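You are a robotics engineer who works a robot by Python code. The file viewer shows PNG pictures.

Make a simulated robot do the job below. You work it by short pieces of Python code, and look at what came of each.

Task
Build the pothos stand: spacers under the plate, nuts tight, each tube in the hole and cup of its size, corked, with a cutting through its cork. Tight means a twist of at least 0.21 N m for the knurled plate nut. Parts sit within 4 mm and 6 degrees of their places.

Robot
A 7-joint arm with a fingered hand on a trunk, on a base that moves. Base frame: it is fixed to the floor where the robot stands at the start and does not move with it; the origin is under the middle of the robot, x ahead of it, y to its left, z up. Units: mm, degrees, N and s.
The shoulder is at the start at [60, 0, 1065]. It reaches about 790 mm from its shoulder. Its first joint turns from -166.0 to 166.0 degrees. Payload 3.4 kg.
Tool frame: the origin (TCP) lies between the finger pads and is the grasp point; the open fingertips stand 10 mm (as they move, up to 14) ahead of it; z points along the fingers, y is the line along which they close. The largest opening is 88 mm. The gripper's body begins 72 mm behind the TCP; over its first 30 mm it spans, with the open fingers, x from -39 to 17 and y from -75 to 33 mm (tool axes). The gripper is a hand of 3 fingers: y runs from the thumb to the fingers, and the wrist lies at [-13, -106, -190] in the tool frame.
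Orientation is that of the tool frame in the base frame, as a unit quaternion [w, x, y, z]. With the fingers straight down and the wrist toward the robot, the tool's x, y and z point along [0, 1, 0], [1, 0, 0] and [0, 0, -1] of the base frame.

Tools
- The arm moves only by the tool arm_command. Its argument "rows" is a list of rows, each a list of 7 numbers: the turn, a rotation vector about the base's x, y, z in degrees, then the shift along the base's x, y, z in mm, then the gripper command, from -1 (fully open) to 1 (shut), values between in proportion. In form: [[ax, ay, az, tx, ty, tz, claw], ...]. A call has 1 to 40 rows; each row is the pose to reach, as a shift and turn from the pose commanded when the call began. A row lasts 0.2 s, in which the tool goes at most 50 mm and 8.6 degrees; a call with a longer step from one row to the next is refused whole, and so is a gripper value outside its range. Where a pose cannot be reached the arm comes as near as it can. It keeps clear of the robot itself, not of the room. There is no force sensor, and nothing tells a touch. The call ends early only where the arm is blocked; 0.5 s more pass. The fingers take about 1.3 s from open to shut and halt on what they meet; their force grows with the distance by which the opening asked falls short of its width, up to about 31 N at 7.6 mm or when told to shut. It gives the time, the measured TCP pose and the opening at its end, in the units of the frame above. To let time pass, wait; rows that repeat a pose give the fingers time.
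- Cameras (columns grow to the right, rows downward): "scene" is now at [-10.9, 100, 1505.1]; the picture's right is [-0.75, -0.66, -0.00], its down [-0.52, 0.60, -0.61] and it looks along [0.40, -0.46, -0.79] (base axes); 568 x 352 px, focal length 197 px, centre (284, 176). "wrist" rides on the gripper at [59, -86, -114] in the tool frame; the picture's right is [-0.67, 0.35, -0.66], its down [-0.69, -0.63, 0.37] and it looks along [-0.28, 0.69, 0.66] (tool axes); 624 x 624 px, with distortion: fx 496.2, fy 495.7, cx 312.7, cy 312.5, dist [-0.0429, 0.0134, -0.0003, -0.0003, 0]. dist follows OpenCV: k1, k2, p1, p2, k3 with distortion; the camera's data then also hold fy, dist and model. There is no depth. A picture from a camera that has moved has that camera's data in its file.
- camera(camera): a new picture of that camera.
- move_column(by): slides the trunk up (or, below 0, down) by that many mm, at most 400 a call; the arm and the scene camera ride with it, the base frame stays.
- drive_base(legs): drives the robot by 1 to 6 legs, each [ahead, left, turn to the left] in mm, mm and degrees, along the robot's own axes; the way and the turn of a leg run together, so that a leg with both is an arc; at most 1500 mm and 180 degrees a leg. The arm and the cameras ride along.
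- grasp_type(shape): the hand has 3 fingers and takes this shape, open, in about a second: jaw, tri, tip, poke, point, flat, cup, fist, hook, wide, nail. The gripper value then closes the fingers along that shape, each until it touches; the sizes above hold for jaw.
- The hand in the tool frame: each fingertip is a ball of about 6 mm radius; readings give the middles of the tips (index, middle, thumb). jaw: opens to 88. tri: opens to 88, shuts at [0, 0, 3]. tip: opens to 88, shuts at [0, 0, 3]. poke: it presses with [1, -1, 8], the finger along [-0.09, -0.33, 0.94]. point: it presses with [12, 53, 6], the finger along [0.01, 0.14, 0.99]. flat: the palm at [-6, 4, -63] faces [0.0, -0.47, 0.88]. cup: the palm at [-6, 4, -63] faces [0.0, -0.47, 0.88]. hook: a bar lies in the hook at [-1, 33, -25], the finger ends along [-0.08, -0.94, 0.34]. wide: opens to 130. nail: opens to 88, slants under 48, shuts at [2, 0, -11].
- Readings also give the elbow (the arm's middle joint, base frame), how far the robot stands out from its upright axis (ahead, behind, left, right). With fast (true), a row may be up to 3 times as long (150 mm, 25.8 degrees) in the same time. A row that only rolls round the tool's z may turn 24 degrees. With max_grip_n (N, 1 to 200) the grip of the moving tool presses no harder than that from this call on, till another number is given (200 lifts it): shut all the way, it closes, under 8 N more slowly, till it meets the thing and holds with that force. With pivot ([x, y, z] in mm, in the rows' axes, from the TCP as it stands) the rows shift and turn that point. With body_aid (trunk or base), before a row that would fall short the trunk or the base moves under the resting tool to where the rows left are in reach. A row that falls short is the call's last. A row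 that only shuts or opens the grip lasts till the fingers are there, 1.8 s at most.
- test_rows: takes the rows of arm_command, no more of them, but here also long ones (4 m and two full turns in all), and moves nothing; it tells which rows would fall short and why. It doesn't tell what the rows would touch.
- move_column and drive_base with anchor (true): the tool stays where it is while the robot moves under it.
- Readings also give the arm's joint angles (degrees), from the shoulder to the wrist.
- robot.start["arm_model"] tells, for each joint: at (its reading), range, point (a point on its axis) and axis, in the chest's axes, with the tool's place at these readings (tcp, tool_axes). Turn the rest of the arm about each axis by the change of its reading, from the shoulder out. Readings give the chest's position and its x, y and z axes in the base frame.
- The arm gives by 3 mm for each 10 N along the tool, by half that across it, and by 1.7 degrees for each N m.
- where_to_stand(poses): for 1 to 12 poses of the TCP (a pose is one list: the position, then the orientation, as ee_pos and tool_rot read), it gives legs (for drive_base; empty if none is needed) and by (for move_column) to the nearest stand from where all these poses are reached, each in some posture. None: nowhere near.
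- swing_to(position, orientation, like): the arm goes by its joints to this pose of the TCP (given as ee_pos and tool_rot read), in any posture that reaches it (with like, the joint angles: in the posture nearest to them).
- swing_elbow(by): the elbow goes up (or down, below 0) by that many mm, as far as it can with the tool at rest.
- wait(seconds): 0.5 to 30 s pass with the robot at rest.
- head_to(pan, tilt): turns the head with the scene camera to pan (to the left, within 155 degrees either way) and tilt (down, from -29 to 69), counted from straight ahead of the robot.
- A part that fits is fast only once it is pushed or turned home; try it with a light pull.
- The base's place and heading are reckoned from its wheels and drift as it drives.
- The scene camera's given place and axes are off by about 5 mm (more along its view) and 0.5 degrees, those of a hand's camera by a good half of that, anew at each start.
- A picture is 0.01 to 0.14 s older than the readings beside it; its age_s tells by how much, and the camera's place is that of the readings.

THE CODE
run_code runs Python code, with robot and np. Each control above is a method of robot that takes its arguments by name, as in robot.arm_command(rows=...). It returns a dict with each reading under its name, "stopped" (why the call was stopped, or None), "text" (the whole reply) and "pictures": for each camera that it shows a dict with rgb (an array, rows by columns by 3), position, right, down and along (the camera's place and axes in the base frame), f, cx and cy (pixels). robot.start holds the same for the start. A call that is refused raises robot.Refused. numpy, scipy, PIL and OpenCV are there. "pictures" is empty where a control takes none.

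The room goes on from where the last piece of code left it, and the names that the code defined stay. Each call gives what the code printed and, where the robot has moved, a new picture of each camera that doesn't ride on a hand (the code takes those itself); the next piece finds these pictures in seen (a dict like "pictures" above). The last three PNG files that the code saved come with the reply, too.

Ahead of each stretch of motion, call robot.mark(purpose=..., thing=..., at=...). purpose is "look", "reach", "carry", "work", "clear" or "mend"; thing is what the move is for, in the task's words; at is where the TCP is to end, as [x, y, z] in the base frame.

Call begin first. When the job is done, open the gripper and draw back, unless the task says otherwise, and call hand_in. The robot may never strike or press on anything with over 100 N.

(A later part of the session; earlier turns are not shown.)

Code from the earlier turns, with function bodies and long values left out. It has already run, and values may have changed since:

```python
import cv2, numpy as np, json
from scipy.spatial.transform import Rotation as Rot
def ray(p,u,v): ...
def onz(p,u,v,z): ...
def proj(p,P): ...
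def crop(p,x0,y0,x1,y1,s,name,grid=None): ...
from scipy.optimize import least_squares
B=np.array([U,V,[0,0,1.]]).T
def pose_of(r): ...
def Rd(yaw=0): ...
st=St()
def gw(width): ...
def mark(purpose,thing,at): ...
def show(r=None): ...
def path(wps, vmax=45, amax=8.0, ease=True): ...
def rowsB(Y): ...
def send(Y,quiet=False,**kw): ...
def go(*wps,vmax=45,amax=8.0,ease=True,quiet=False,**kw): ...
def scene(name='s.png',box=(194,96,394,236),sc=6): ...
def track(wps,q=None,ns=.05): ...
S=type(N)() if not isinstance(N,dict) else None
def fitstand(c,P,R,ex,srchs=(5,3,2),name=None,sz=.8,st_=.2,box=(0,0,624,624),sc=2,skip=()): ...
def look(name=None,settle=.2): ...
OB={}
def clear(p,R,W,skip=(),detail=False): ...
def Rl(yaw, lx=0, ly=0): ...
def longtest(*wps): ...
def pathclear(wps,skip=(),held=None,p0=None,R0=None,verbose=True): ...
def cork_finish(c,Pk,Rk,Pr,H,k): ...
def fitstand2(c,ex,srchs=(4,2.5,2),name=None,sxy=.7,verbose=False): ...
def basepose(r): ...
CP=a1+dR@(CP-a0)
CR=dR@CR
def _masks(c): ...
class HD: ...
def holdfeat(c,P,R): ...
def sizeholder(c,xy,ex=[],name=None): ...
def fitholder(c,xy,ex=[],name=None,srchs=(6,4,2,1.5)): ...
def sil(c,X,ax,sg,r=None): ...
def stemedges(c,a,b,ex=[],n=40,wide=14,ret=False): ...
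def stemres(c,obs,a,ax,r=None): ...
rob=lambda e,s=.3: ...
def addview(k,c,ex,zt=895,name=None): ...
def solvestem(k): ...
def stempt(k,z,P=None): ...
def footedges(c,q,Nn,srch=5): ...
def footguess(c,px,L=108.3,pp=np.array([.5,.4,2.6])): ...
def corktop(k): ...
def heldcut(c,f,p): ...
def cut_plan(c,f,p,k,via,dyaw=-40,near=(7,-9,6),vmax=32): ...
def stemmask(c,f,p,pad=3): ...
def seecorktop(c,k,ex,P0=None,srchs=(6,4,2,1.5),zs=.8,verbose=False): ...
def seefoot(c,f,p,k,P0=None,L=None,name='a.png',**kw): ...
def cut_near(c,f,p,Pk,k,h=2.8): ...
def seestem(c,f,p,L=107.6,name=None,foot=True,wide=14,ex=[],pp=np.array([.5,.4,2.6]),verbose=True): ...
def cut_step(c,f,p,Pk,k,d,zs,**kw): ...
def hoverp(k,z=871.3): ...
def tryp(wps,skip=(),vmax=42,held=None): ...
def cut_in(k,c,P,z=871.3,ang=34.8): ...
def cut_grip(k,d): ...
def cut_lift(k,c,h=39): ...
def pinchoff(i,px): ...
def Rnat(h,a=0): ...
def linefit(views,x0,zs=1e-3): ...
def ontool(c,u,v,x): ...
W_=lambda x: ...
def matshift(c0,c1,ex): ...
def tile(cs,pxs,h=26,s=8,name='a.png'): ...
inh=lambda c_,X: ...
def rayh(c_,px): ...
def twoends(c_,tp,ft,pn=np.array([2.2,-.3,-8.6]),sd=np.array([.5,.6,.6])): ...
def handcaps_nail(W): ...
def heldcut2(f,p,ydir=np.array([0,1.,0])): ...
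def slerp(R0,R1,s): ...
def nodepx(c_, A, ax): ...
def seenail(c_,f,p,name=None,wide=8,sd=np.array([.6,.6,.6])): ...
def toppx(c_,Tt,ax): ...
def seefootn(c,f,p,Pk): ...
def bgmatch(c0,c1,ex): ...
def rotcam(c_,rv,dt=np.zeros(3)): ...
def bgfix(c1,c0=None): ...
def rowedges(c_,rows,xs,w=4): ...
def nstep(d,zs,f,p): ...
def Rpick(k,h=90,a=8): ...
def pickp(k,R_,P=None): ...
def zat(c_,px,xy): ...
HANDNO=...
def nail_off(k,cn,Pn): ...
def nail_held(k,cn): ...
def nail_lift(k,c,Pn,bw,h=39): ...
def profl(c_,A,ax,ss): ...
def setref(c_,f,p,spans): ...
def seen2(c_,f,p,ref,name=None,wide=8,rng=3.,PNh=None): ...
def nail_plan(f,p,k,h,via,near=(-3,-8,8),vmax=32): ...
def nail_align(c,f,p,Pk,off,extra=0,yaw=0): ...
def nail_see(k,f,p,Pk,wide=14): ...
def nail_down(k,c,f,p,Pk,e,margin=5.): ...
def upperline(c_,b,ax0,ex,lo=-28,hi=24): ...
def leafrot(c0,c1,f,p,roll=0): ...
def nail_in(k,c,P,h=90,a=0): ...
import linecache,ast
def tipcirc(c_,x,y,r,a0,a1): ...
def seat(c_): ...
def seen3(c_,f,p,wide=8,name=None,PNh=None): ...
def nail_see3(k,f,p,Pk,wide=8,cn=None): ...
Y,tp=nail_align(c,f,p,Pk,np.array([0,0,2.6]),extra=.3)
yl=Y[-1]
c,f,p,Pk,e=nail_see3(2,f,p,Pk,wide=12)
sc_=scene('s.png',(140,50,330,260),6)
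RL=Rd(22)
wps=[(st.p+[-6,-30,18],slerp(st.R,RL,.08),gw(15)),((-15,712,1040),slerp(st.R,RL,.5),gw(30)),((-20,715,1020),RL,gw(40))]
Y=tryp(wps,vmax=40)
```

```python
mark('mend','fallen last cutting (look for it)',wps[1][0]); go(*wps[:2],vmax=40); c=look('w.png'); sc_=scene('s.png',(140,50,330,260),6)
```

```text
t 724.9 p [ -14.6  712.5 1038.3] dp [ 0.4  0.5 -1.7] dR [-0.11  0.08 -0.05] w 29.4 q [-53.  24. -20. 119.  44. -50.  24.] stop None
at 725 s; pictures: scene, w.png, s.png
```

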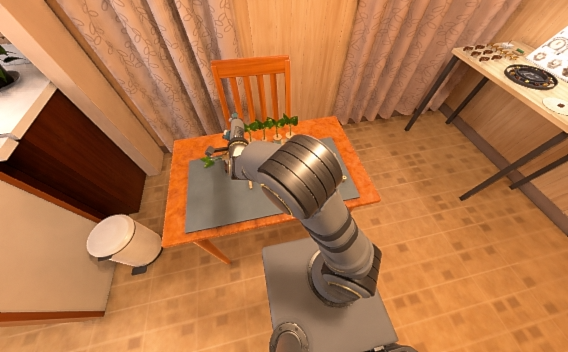

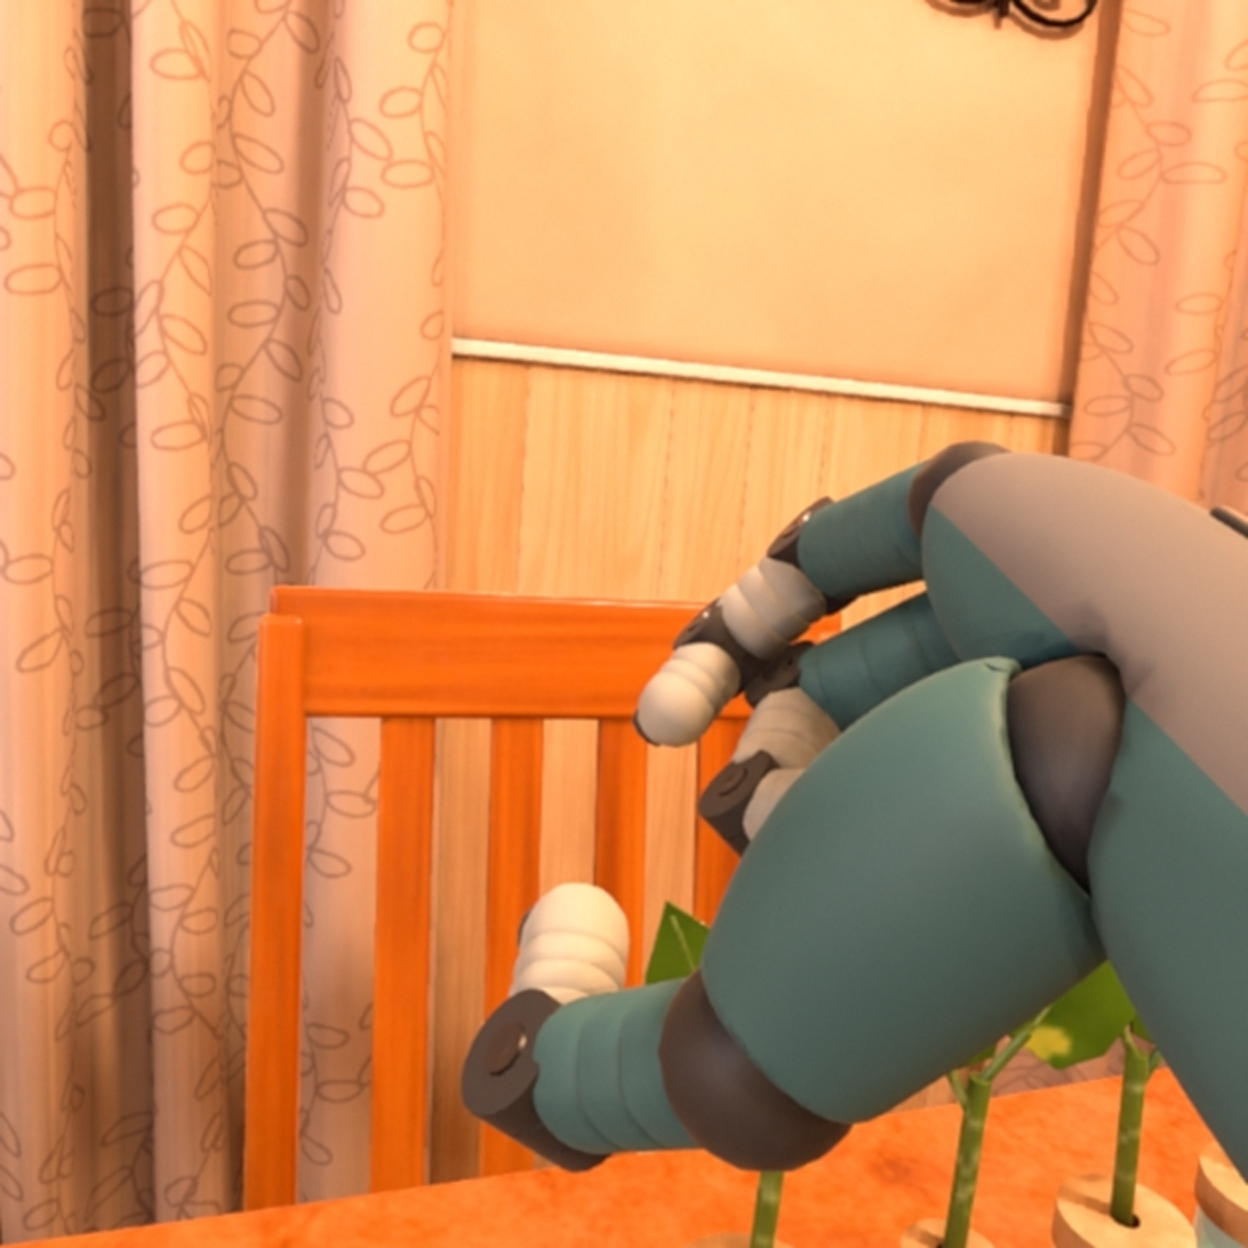

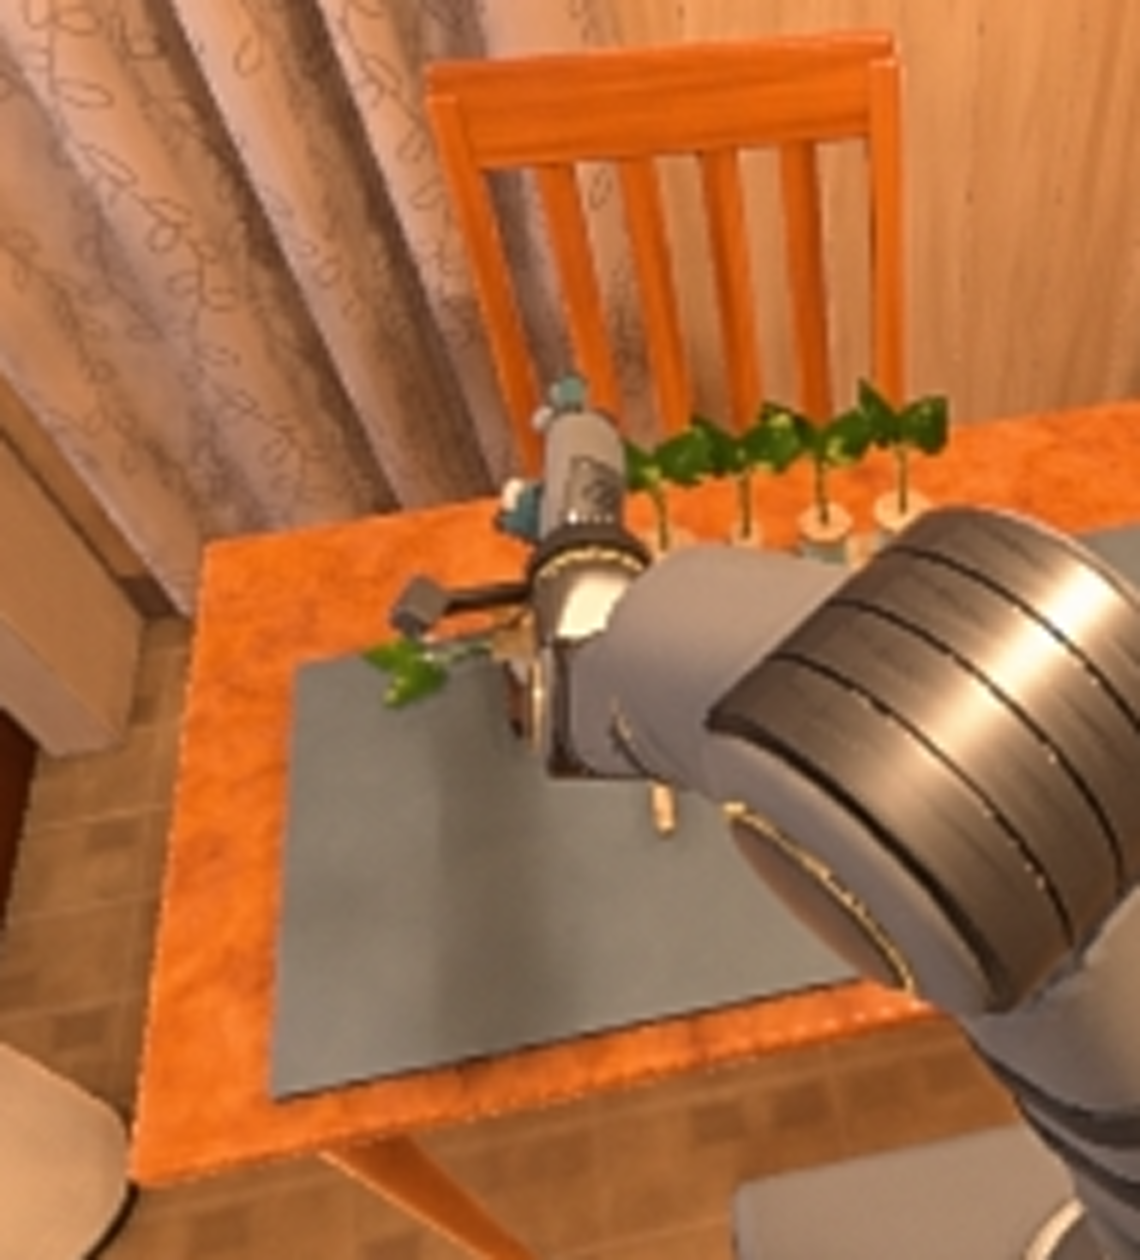

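```python
ims=[robot.camera(camera='scene')['pictures']['scene']['rgb'].astype(float) for _ in range(6)]; av=np.mean(ims,0).astype(np.uint8)
crop(av,185,135,245,185,20,'s.png',grid=5)
for n,q in dict(top=(213.5,160.3),s2=(220.5,157.8),l1=(200.5,159.5),l2=(205,167.5),matFL=(189.3,160)).items(): print(n,onz(sc_,*q,766).round(0))
print({n:(OB[n][:,:3].min(0).round(0),OB[n][:,:3].max(0).round(0)) for n in ('base','plate','nut-1','t2','k2')})
print(proj(sc_,np.array([corktop(5),corktop(1),corktop(3),corktop(4),[14,611,771]])).round(1))
```

```text
top [-130.  806.  766.]
s2 [-97. 814. 766.]
l1 [-190.  825.  766.]
l2 [-169.  771.  766.]
matFL [-242.  834.  766.]
{'base': (array([-87., 715., 768.]), array([302., 812., 790.])), 'plate': (array([-83., 732., 840.]), array([298., 795., 848.])), 'nut-1': (array([-81., 752., 851.]), array([-53., 779., 864.])), 't2': (array([-22., 750., 848.]), array([  7., 779., 885.])), 'k2': (array([-23., 749., 885.]), array([  8., 780., 896.]))}
[[248.2 141.2]
 [261.8 139.1]
 [275.3 137. ]
 [288.5 135. ]
 [248.6 188.5]]
at 725 s; pictures: s.png
```

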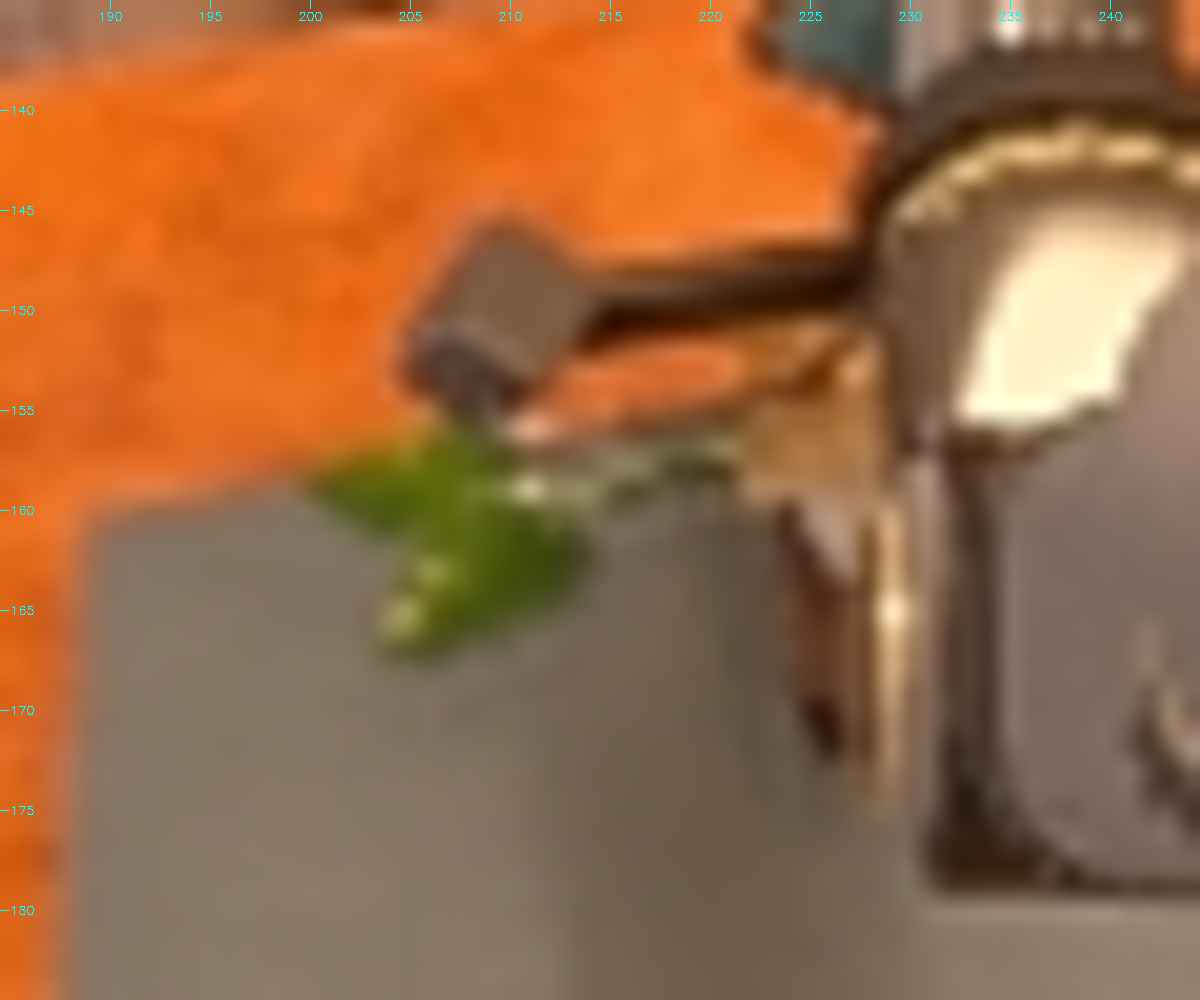

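```python
OB['pl2_dummy']=None; del OB['pl2_dummy']
dS=np.array([-.97,-.24,0]); top_=np.array([-142,803,766.1]); RL=Rd(14)
for L_ in (110,120,128):
    g_=top_-dS*(147-L_); t_=g_-RL@[2,0,0]; t_[2]=757
    print(L_,t_.round(0),clear(t_,RL,16,('mat',),True),longtest((t_+[0,0,150],RL),(t_+[0,0,60],RL),(t_,RL))[:330])
for dxy in ((-40,-10),(-45,-40),(-50,-80)):
    t2=top_-dS*37+[*dxy,0]; t2[2]=757; print(dxy,clear(t2,RL,16,('mat',),True),longtest((t2+[0,0,60],RL),(t2,RL))[:330])
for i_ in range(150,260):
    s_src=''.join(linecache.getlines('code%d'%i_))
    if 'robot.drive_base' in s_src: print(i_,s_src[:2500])
```

```text
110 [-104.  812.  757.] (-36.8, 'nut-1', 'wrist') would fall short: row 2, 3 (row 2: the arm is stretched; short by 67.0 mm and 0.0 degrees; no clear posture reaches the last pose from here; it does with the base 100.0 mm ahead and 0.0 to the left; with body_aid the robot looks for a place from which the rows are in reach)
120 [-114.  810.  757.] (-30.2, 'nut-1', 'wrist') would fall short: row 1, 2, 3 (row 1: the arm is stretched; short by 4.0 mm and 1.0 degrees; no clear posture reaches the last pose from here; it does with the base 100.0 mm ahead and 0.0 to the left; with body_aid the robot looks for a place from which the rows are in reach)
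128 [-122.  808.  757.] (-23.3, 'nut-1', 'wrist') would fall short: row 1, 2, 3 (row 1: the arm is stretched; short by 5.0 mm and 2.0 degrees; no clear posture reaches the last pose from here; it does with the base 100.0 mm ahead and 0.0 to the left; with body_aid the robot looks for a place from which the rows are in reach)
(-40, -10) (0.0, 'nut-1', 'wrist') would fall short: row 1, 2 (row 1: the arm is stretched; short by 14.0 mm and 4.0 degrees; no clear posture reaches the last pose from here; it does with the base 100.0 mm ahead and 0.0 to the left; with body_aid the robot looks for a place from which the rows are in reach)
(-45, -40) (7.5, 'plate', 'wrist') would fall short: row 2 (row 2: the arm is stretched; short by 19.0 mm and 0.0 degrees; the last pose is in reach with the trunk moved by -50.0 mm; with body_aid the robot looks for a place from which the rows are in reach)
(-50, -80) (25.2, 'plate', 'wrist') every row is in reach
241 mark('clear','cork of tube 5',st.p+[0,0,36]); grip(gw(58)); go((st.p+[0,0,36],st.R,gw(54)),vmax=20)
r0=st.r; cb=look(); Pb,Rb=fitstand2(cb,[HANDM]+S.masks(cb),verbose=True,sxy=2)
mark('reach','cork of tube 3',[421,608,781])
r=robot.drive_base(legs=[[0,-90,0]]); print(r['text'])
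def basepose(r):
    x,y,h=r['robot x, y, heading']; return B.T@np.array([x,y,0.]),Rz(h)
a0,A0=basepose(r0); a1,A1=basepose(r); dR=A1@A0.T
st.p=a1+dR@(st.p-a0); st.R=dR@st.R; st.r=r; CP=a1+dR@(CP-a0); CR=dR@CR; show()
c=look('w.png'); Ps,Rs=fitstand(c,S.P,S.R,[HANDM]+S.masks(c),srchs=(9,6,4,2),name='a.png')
at 725 s; pictures: scene
```

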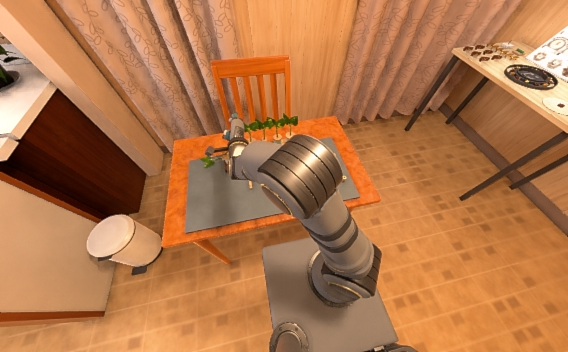

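```python
crop(av,70,170,420,352,4,'s.png',grid=20)
bp=basepose(st.r); print(bp[0],np.degrees(np.arctan2(*(B.T@np.array([np.cos(np.radians(-23.2)),np.sin(np.radians(-23.2)),0]))[[1,0]])),st.r['stands out'] if 'stands out' in st.r else [k for k in st.r])
for n,(x,y,z) in dict(legfoot=(231,262,0),legtop=(200,241,680),binfoot=(158,262,0),binpedal=(143,271,20),binrim=(132,235,400),baseFL=(263,245,250),baseFL2=(263,245,300)).items(): print(n,onz(sc_,x,y,z).round(0))
```

```text
[206.84467327 146.12987765   0.        ] 89.38125507079224 [583.0, 270.0, 295.0, 267.0]
legfoot [-238.  514.    0.]
legtop [-218.  463.  680.]
binfoot [-743.  630.    0.]
binpedal [-824.  586.   20.]
binrim [-687.  685.  400.]
baseFL [ 13. 510. 250.]
baseFL2 [ 15. 496. 300.]
at 725 s; pictures: s.png
```

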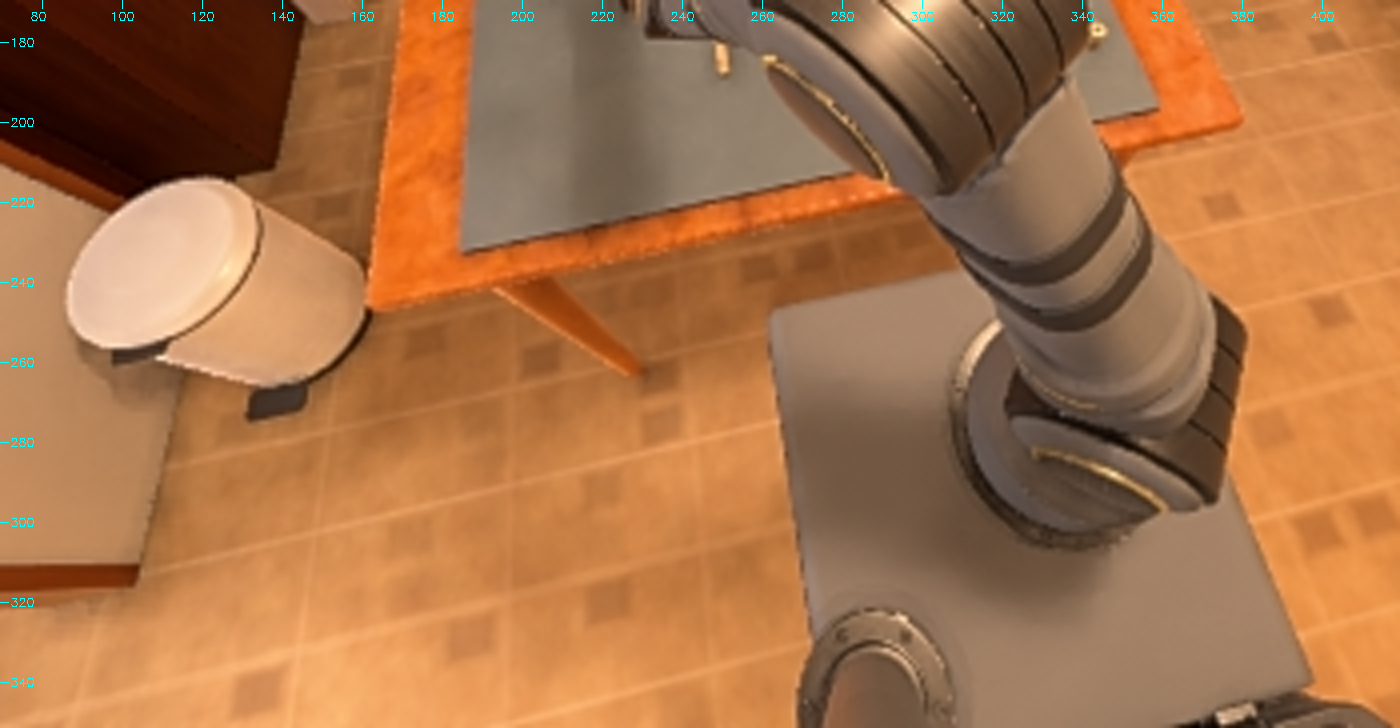

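```python
r0=st.r; mark('mend','fallen last cutting',st.p+[-170,0,0])
r=robot.drive_base(legs=[[0,170,0]]); print(r['stopped'],r['robot x, y, heading'])
a0,A0=basepose(r0); a1,A1=basepose(r); dR=A1@A0.T
st.p=a1+dR@(st.p-a0); st.R=dR@st.R; st.r=r; CP=a1+dR@(CP-a0); CR=dR@CR; show()
sc_=scene(None); ims=[robot.camera(camera='scene')['pictures']['scene']['rgb'].astype(float) for _ in range(6)]; av=np.mean(ims,0).astype(np.uint8)
q_=proj(sc_,[-100,800,766])[0].astype(int); print(q_); crop(av,q_[0]-45,q_[1]-35,q_[0]+55,q_[1]+35,12,'s.png',grid=10)
```

```text
None [125.8, -93.5, -23.3]
t 726.7 p [-186.9  715.6 1040.6] dp [-4.1 -2.7  0.6] dR [-0.23 -0.23  0.29] w 29.4 q [-53.  24. -20. 119.  44. -50.  24.] stop None
[256 154]
at 727 s; pictures: scene, s.png
```

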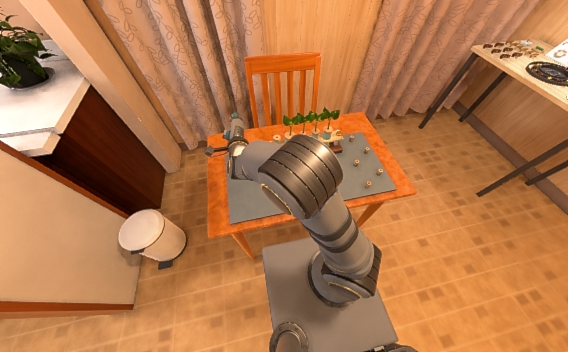

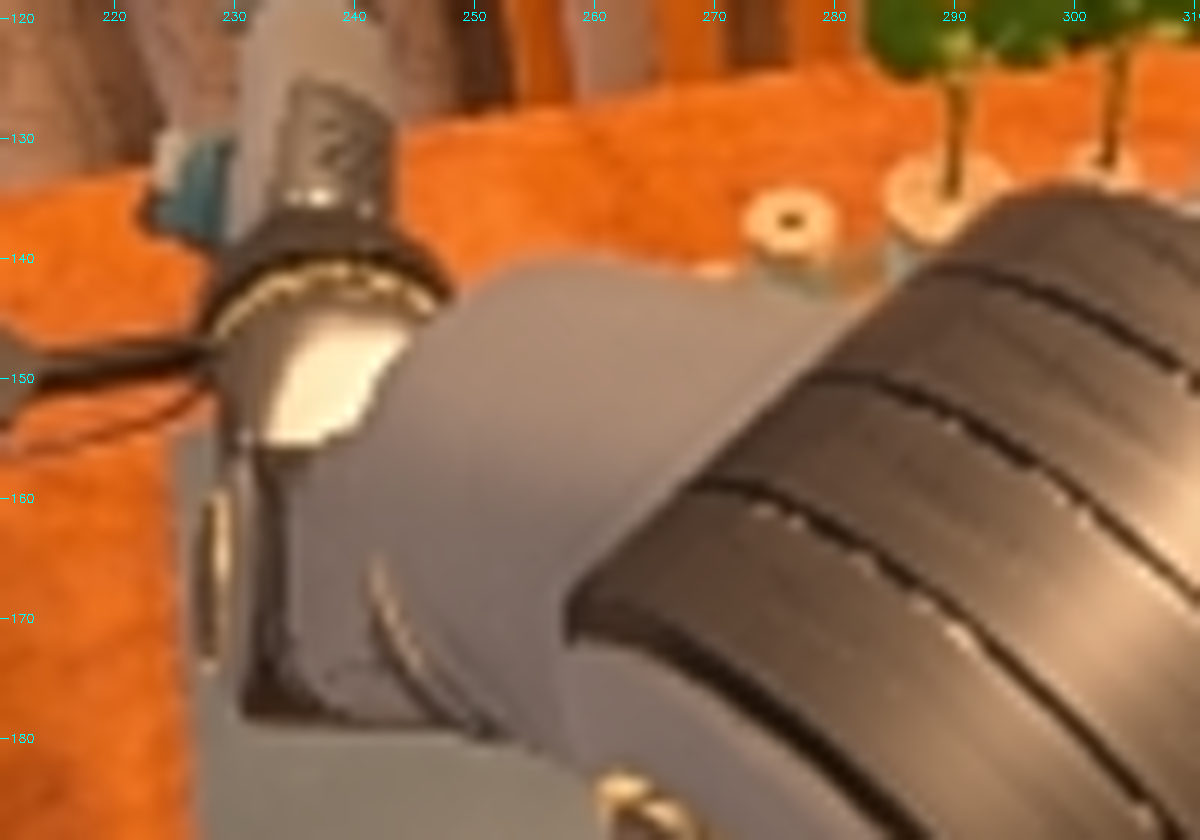

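```python
c=look(); pm,Rm=pose_of(st.r); print(c['t'],pm); st.p=(c['t']+pm)/2-np.array([.4,.4,-1.2]); st.R=slerp(st.R,Rm,.7)
RL=Rl(14,0,-18); hv=np.array([-142,800,822.])
wps=[((-178,745,960),slerp(st.R,RL,.6),gw(24)),(hv+[-8,-10,45],RL,gw(18)),(hv,RL,gw(17))]
Y=tryp(wps,vmax=40); d1=pathclear(wps,verbose=False)
for L_ in (118,124):
    for ly in (-15,-20,-25):
        R_=Rl(14,0,ly); g_=top_-dS*(147-L_); t_=g_-R_@[2,0,-8.3]; print(L_,ly,clear(t_,R_,16,('mat',),True),clear(t_,R_,16,(),True),longtest((t_+[0,0,50],R_),(t_,R_))[:60])
if d1>20 and robot.test_rows(rows=rowsB(Y))['text'].startswith('every'):
    mark('mend','fallen last cutting',hv); send(Y); c=look('w.png')
```

```text
[-185.77249073  716.11405629 1040.12095712] [-186.91013749  715.58765396 1040.6       ]
hand (46.5, 'plate', 'tmid', [-142.0, 800.0, 822.0]) | held None
13 every row is in reach fingertips at the last pose, as now bent (base frame): [[814.0, -174.0, 829.0], [791.0, -170.0, 860.0], [773.0, -168.0, 831.0]]
 q [-55.  78. -60.  66.  60.  29. -21.   0.] elbow max 119.0
118 -15 (-7.3, 'nut-1', 'wrist') (-7.3, 'nut-1', 'wrist') every row is in reach
118 -20 (0.5, 'plate', 'body') (0.5, 'plate', 'body') every row is in reach
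118 -25 (4.5, 'plate', 'body') (4.5, 'plate', 'body') every row is in reach
124 -15 (-1.6, 'nut-1', 'wrist') (-1.6, 'nut-1', 'wrist') every row is in reach
124 -20 (4.2, 'plate', 'body') (4.2, 'plate', 'body') every row is in reach
124 -25 (9.3, 'plate', 'body') (9.3, 'plate', 'body') every row is in reach
t 729.7 p [-141.6  799.2  819.9] dp [ 0.4 -0.8 -2.1] dR [-0.07 -0.14 -0.06] w 16.8 q [-53.  77. -58.  64.  55.  28. -18.] stop None
at 730 s; pictures: scene, w.png
```

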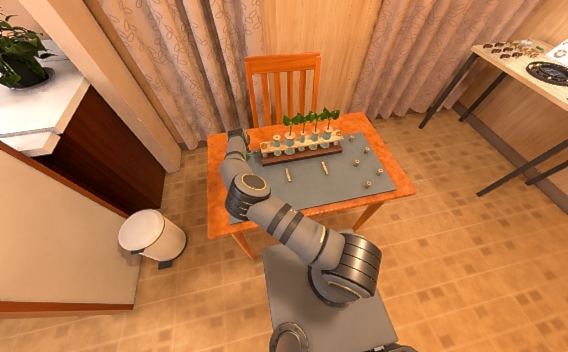

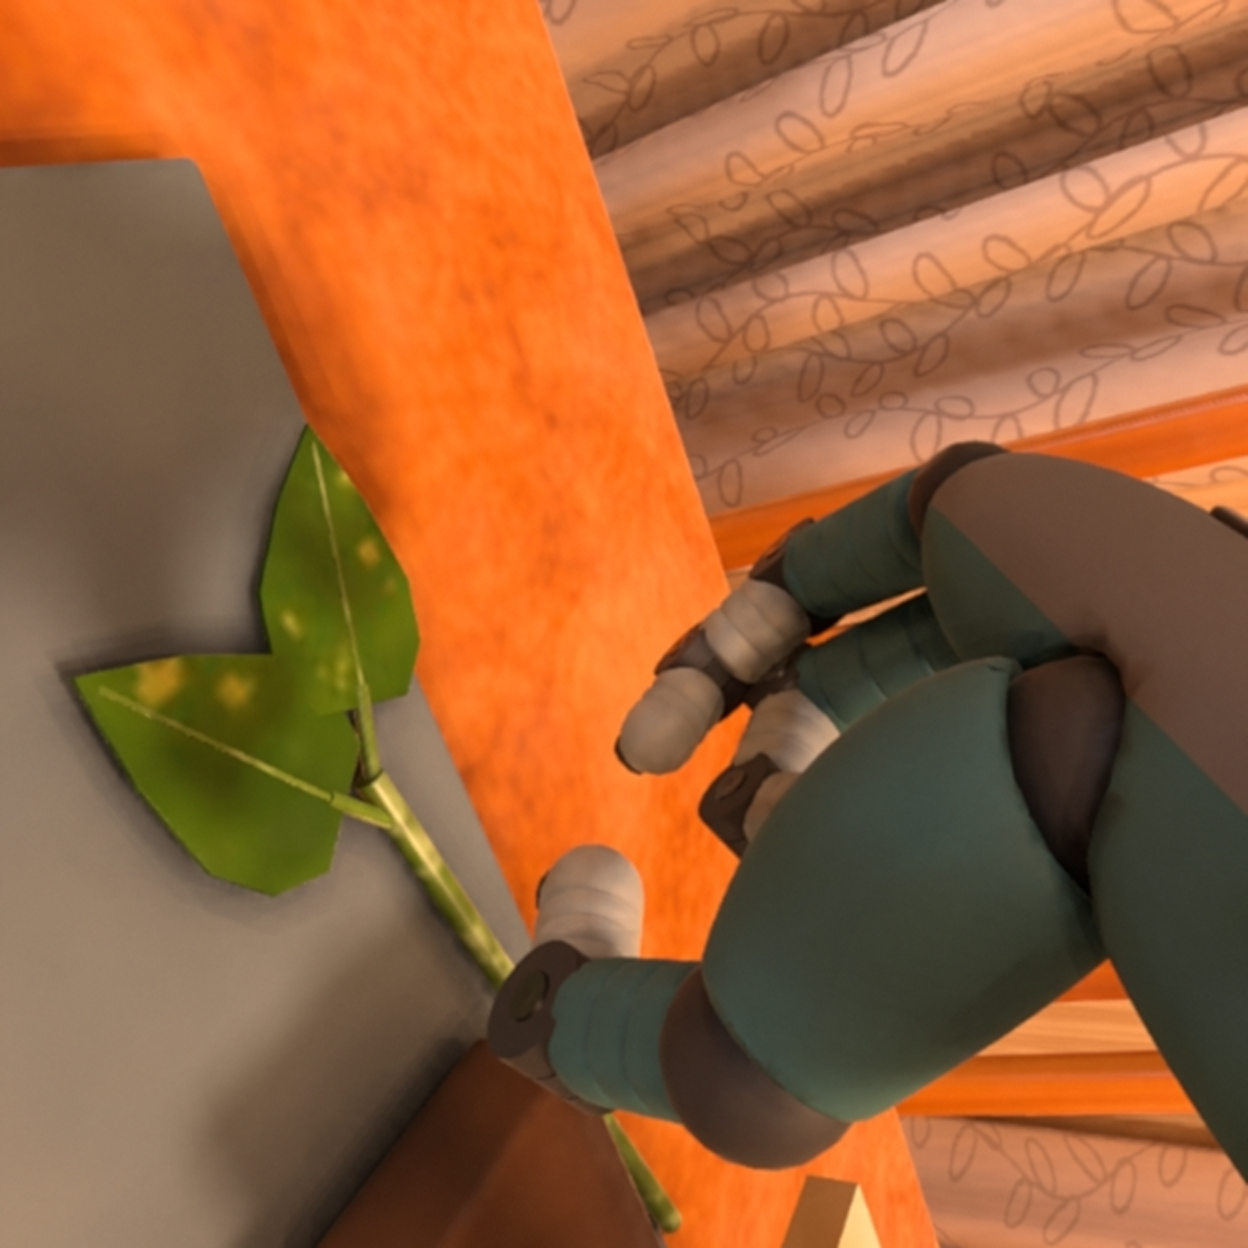

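```python
for n,(x,y,z) in dict(top=(185.5,390.5,766.1),mid=(250,485,766.1),foot=(334,609,766.1),basecorner=(241,520,763.3),baseedge=(160,621,763.3),mat1=(97,79,763.3),mat2=(152,212,763.3),mat3=(210,343,763.3),mat4=(265,470,763.3),leafA=(38,339,766),leafB=(154,212,766),leafC=(137,447,766),leafD=(209,320,766),platec=(428,591,848.3),platec2=(404,588,838)).items(): print(n,onz(c,x/1.,y/1.,z).round(1))
Ps,Rs=fitstand(c,S.P,S.R,HANDNO,srchs=(9,6,4,2),name='a.png'); print(Ps-S.P)
print(S.P,np.degrees(Rot.from_matrix(S.R).as_rotvec()))
```

```text
top [-145.6  812.3  766.1]
mid [-93.7 821.  766.1]
foot [ -2.  835.6 766.1]
basecorner [-83.7 811.3 763.3]
baseedge [-85.6 763.5 763.3]
mat1 [-257.8  837.   763.3]
mat2 [-209.1  835.7  763.3]
mat3 [-153.4  835.7  763.3]
mat4 [-89.9 834.7 763.3]
leafA [-187.8  773.4  766. ]
leafB [-208.9  834.   766. ]
leafC [-141.3  784.7  766. ]
leafD [-162.6  837.7  766. ]
platec [-84.1 793.9 848.3]
platec2 [-78.6 797.6 838. ]
P [105.55 762.74 848.3 ] yaw -0.8 tilt [-0. -0.] sd [2.5 9.2 0.8 0.2 0.2 2.9] [(10, 2, 0.0), (6, 2, 0.0)]
[-2.24954664e+00 -5.56610391e-01 -6.05286054e-05]
[107.8 763.3 848.3] [ 0.   0.  -0.7]
at 730 s; pictures: a.png
```

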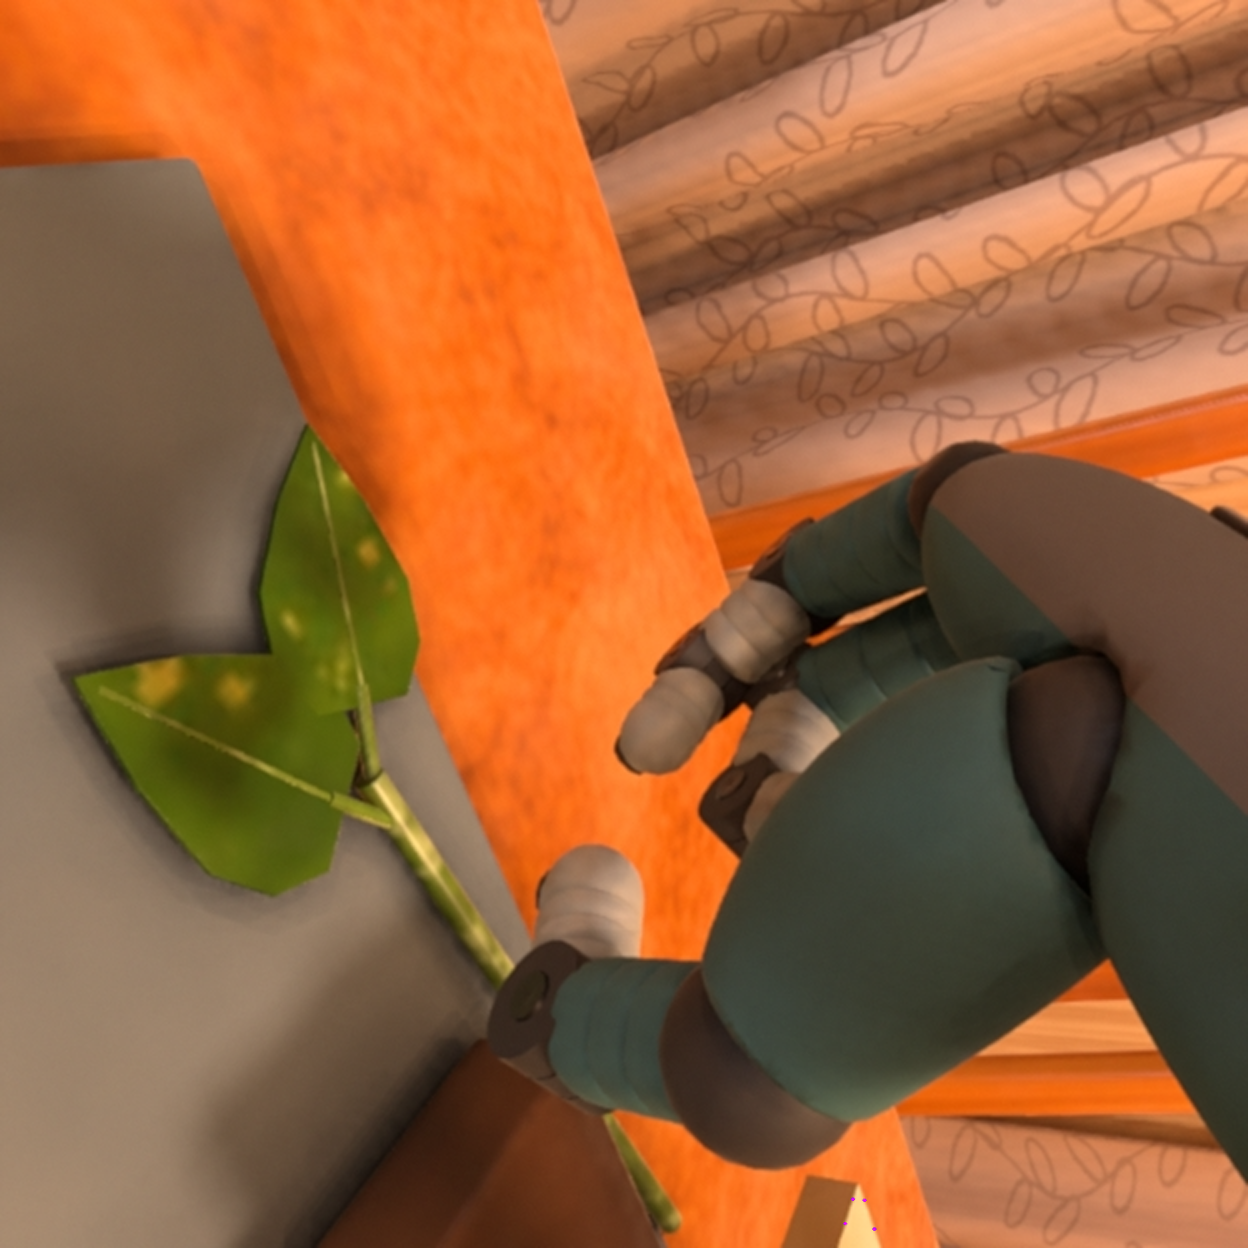

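```python
top_=np.array([-145.6,812.3,766.1]); foot_=np.array([-2.,835.6,766.1]); dS=(top_-foot_)/np.linalg.norm(top_-foot_); yawS=np.degrees(np.arctan2(dS[1],dS[0]))+180; print(yawS)
TIPM=np.array([2.1,-.8,-11.]); R_=Rl(yawS,0,-24); g_=foot_+dS*122; t_=g_+[0,0,7.2]-R_@TIPM
print(t_,[clear(t_+[-2,0,z]*np.array([-1,1,1]),R_,16,('mat',),True) for z in (-5,0,20)])
dev=c['t']-st.p; tg=t_-.7*dev; wps=[((st.p+tg)/2+[2,3,2],slerp(st.R,R_,.75),gw(16)),(tg,R_,gw(16))]
d1=pathclear(wps,skip=('mat',)); Y=path(wps,vmax=16); tx=robot.test_rows(rows=rowsB(Y))['text']; print(tx[:30],len(Y))
if d1>8 and tx.startswith('every'):
    mark('mend','fallen last cutting',tg); cH=c; send(Y); c=look('w.png'); print(c['t']-st.p)
```

```text
9.216280142444447
[-116.24318065  817.87379035  764.10514692] [(15.5, 'plate', 'body'), (13.9, 'plate', 'body'), (18.3, 'nut-1', 'body')]
hand (16.3, 'plate', 'body', [-117.0, 818.0, 765.0]) | held None
every row is in reach
fingerti 6
t 731.5 p [-117.8  817.3  762.5] dp [-0.9 -0.6 -2.6] dR [ 0.08 -0.14 -0.07] w 16.8 q [-48.  92. -66.  49.  49.  31.   1.] stop None
[-0.50020846  0.06161978 -1.64697516]
at 732 s; pictures: scene, w.png
```

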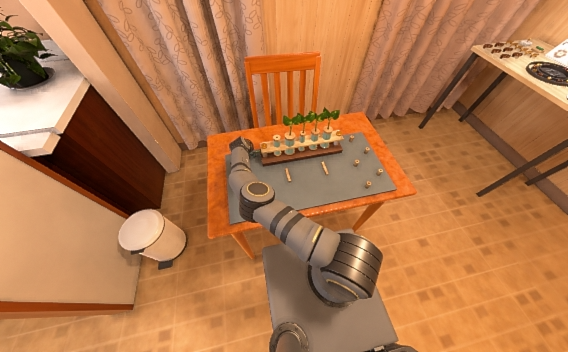

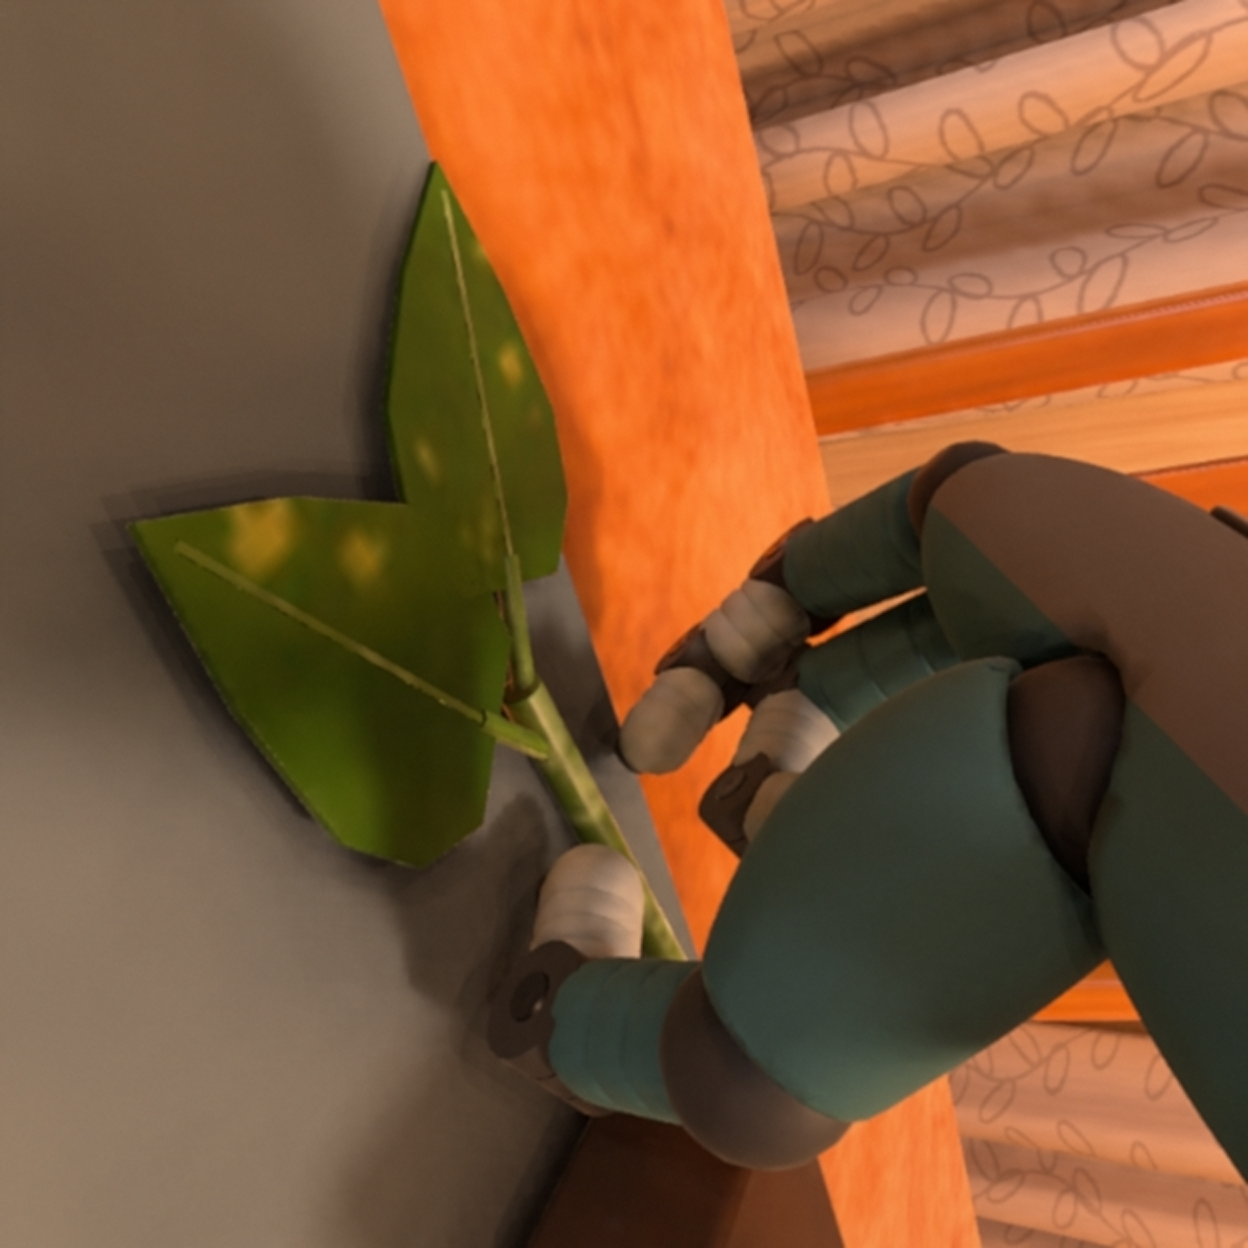

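```python
def tri2(c0,q0_,c1,q1_):
    (o0,d0),(o1,d1)=ray(c0,*q0_),ray(c1,*q1_); A=np.c_[d0,-d1]; s_=np.linalg.lstsq(A,o1-o0,rcond=None)[0]; a,b=o0+d0*s_[0],o1+d1*s_[1]; return ((a+b)/2).round(1),np.linalg.norm(a-b).round(2)
for n,a,b in (('A',(37.5,339),(65,261.5)),('B',(153.5,212),(217,80.5)),('top',(185.5,390.5),(261,346)),('C',(137,447),(209.5,433)),('notch',(136,327),(203,251.5))): print(n,tri2(cH,a,c,b))
def flatline(c_,A,D,ex,s0,s1,z=766.1,wide=8):
    obs=stemedges(c_,A+D*s0,A+D*s1,ex,n=80,wide=wide); n_=np.array([-D[1],D[0],0])
    so=least_squares(lambda x:np.r_[rob(stemres(c_,obs,A+D*s1+n_*x[0],(D+n_*x[1])/np.linalg.norm(D+n_*x[1]),2.8)),x[1]/.01],[0,0.]); D2=(D+n_*so.x[1])/np.linalg.norm(D+n_*so.x[1]); A2=A+D*s1+n_*so.x[0]-D2*s1
    tm=c_['t']+c_['Rt']@TIPM; s_=(tm-A2)@D2; q=A2+D2*s_; print('stem-tipmid',(q-tm).round(2),'lateral',((q-tm)@c_['Rt'][:,1]).round(2),'L',s_.round(1),[len(o_[1]) for o_ in obs]); return A2,D2,q-tm
A2,D2,dq=flatline(c,foot_,dS,HANDNO,85,133)
```

```text
A (array([-188.4,  771.7,  769.1]), np.float64(0.23))
B (array([-208.9,  835.5,  764.2]), np.float64(0.09))
top (array([-146. ,  812.3,  766.4]), np.float64(0.56))
C (array([-142.5,  783.5,  768.3]), np.float64(0.38))
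notch (array([-176.3,  803.7,  767.9]), np.float64(0.17))
stem-tipmid [-0.06  0.42 -6.55] lateral 0.42 L 123.1 [44, 6]
at 732 s; pictures: none, as the robot has not moved
```

```python
cprev5=c; g_=st.g
send(np.array([[0,0,0,0,.3,-2.2,g_],[0,0,0,0,.3,-4.4,g_],[0,0,0,0,.3,-4.4,1.]]),max_grip_n=5); c=look('w.png'); print(c['t']-st.p); print(st.r['text'][:180])
```

```text
t 734.0 p [-115.8  817.8  760.1] dp [ 1.  -0.4 -0.6] dR [ 0.23 -0.1  -0.04] w 3.0 q [-48.  93. -66.  48.  49.  31.   1.] stop None
[ 0.62636189  0.18625856 -0.31000312]
clock: 734.0
ee_pos: [799.6, -207.1, 760.1]
tool_rot: [0.131, 0.768, 0.606, -0.163]
grip_width: 3.0
shape: nail
fingertips: [[3.0, 5.6, -10.7], [-6.9, -3.6, -45.0], [1.8, -8.7, -11
at 734 s; pictures: scene, w.png
```

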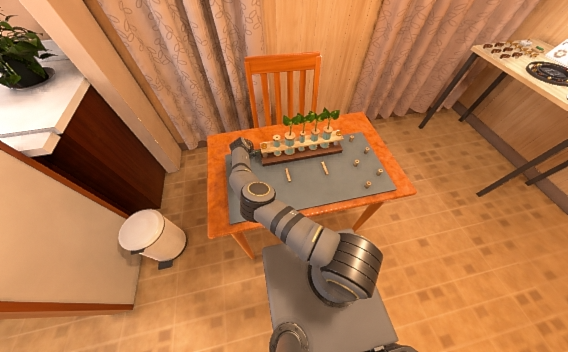

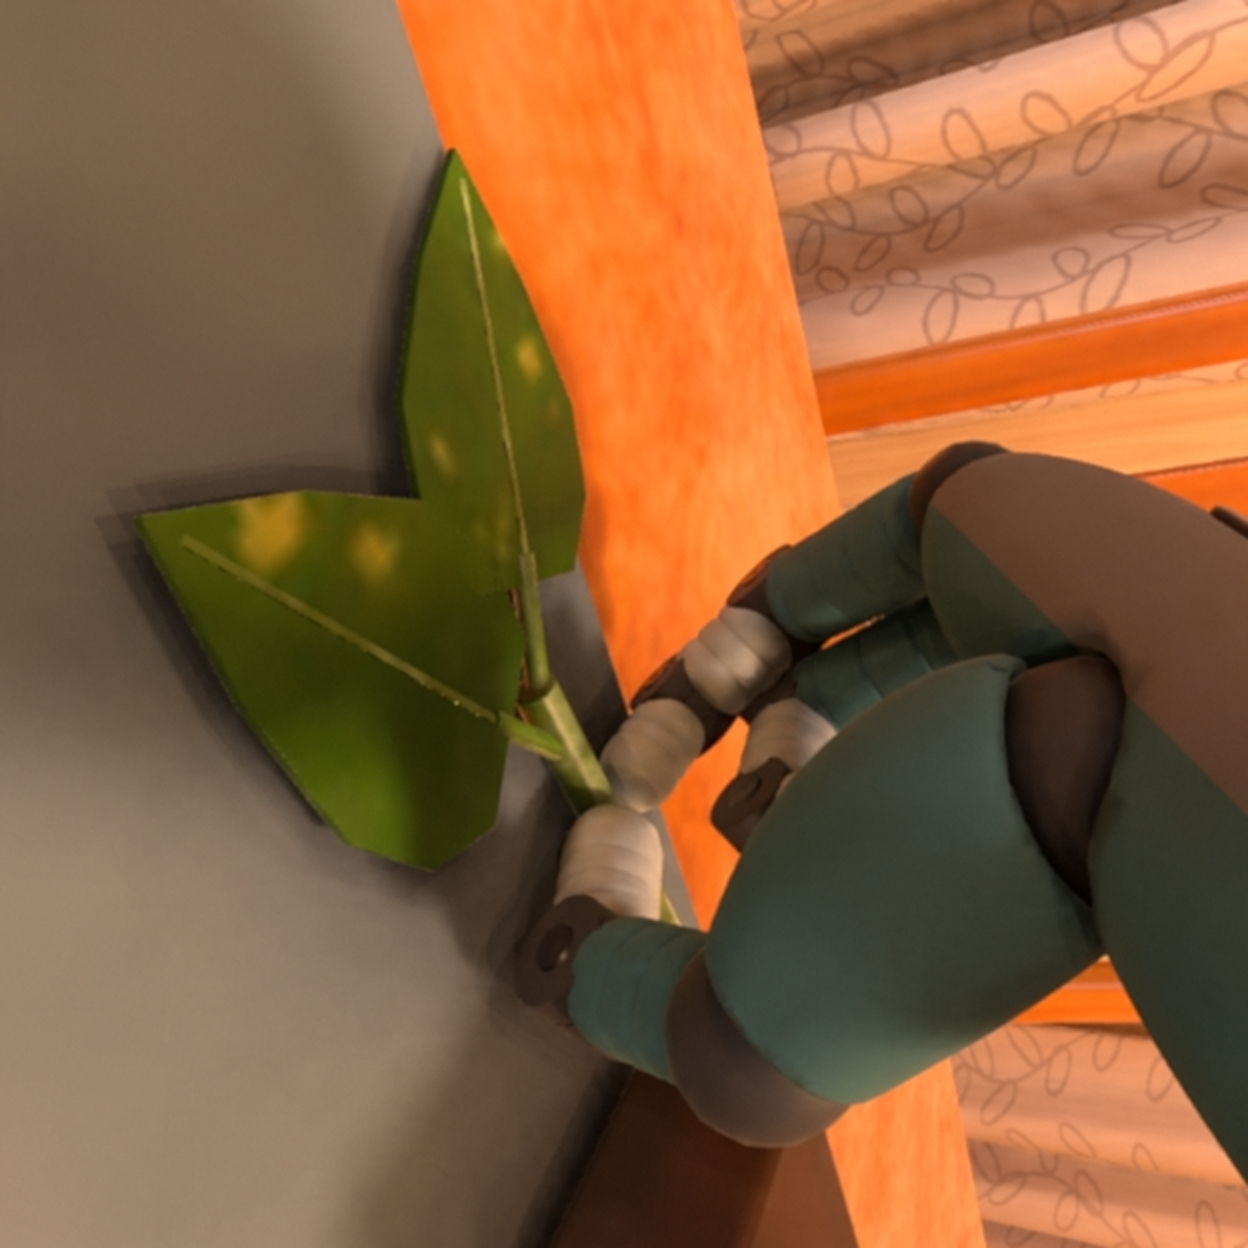

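```python
tg=st.p+dS*62; mark('mend','fallen last cutting, clear of the stand',tg)
Y=np.array([[0,0,0,*(dS[:2]*s_),z,1.] for s_,z in ((0,2.8),(6,3.5),(20,3.5),(36,3.5),(51,3.5),(60,3),(62,2.2))]); tx=robot.test_rows(rows=rowsB(Y))['text']; print(tx[:140])
if tx.startswith('every'): send(Y); c=look('w.png'); print(c['t']-st.p)
```

```text
every row is in reach
fingertips at the last pose, as now bent (base frame): [[822.0, -140.0, 770.0], [814.0, -133.0, 805.0], [808.0, -137.0
t 736.0 p [-178.5  808.   762. ] dp [-0.5 -0.3 -0.9] dR [ 0.23 -0.1  -0.04] w 0.9 q [-47.  97. -72.  34.  44.  41.  16.] stop None
[-0.3504706   0.45010245 -0.52121469]
at 736 s; pictures: scene, w.png
```

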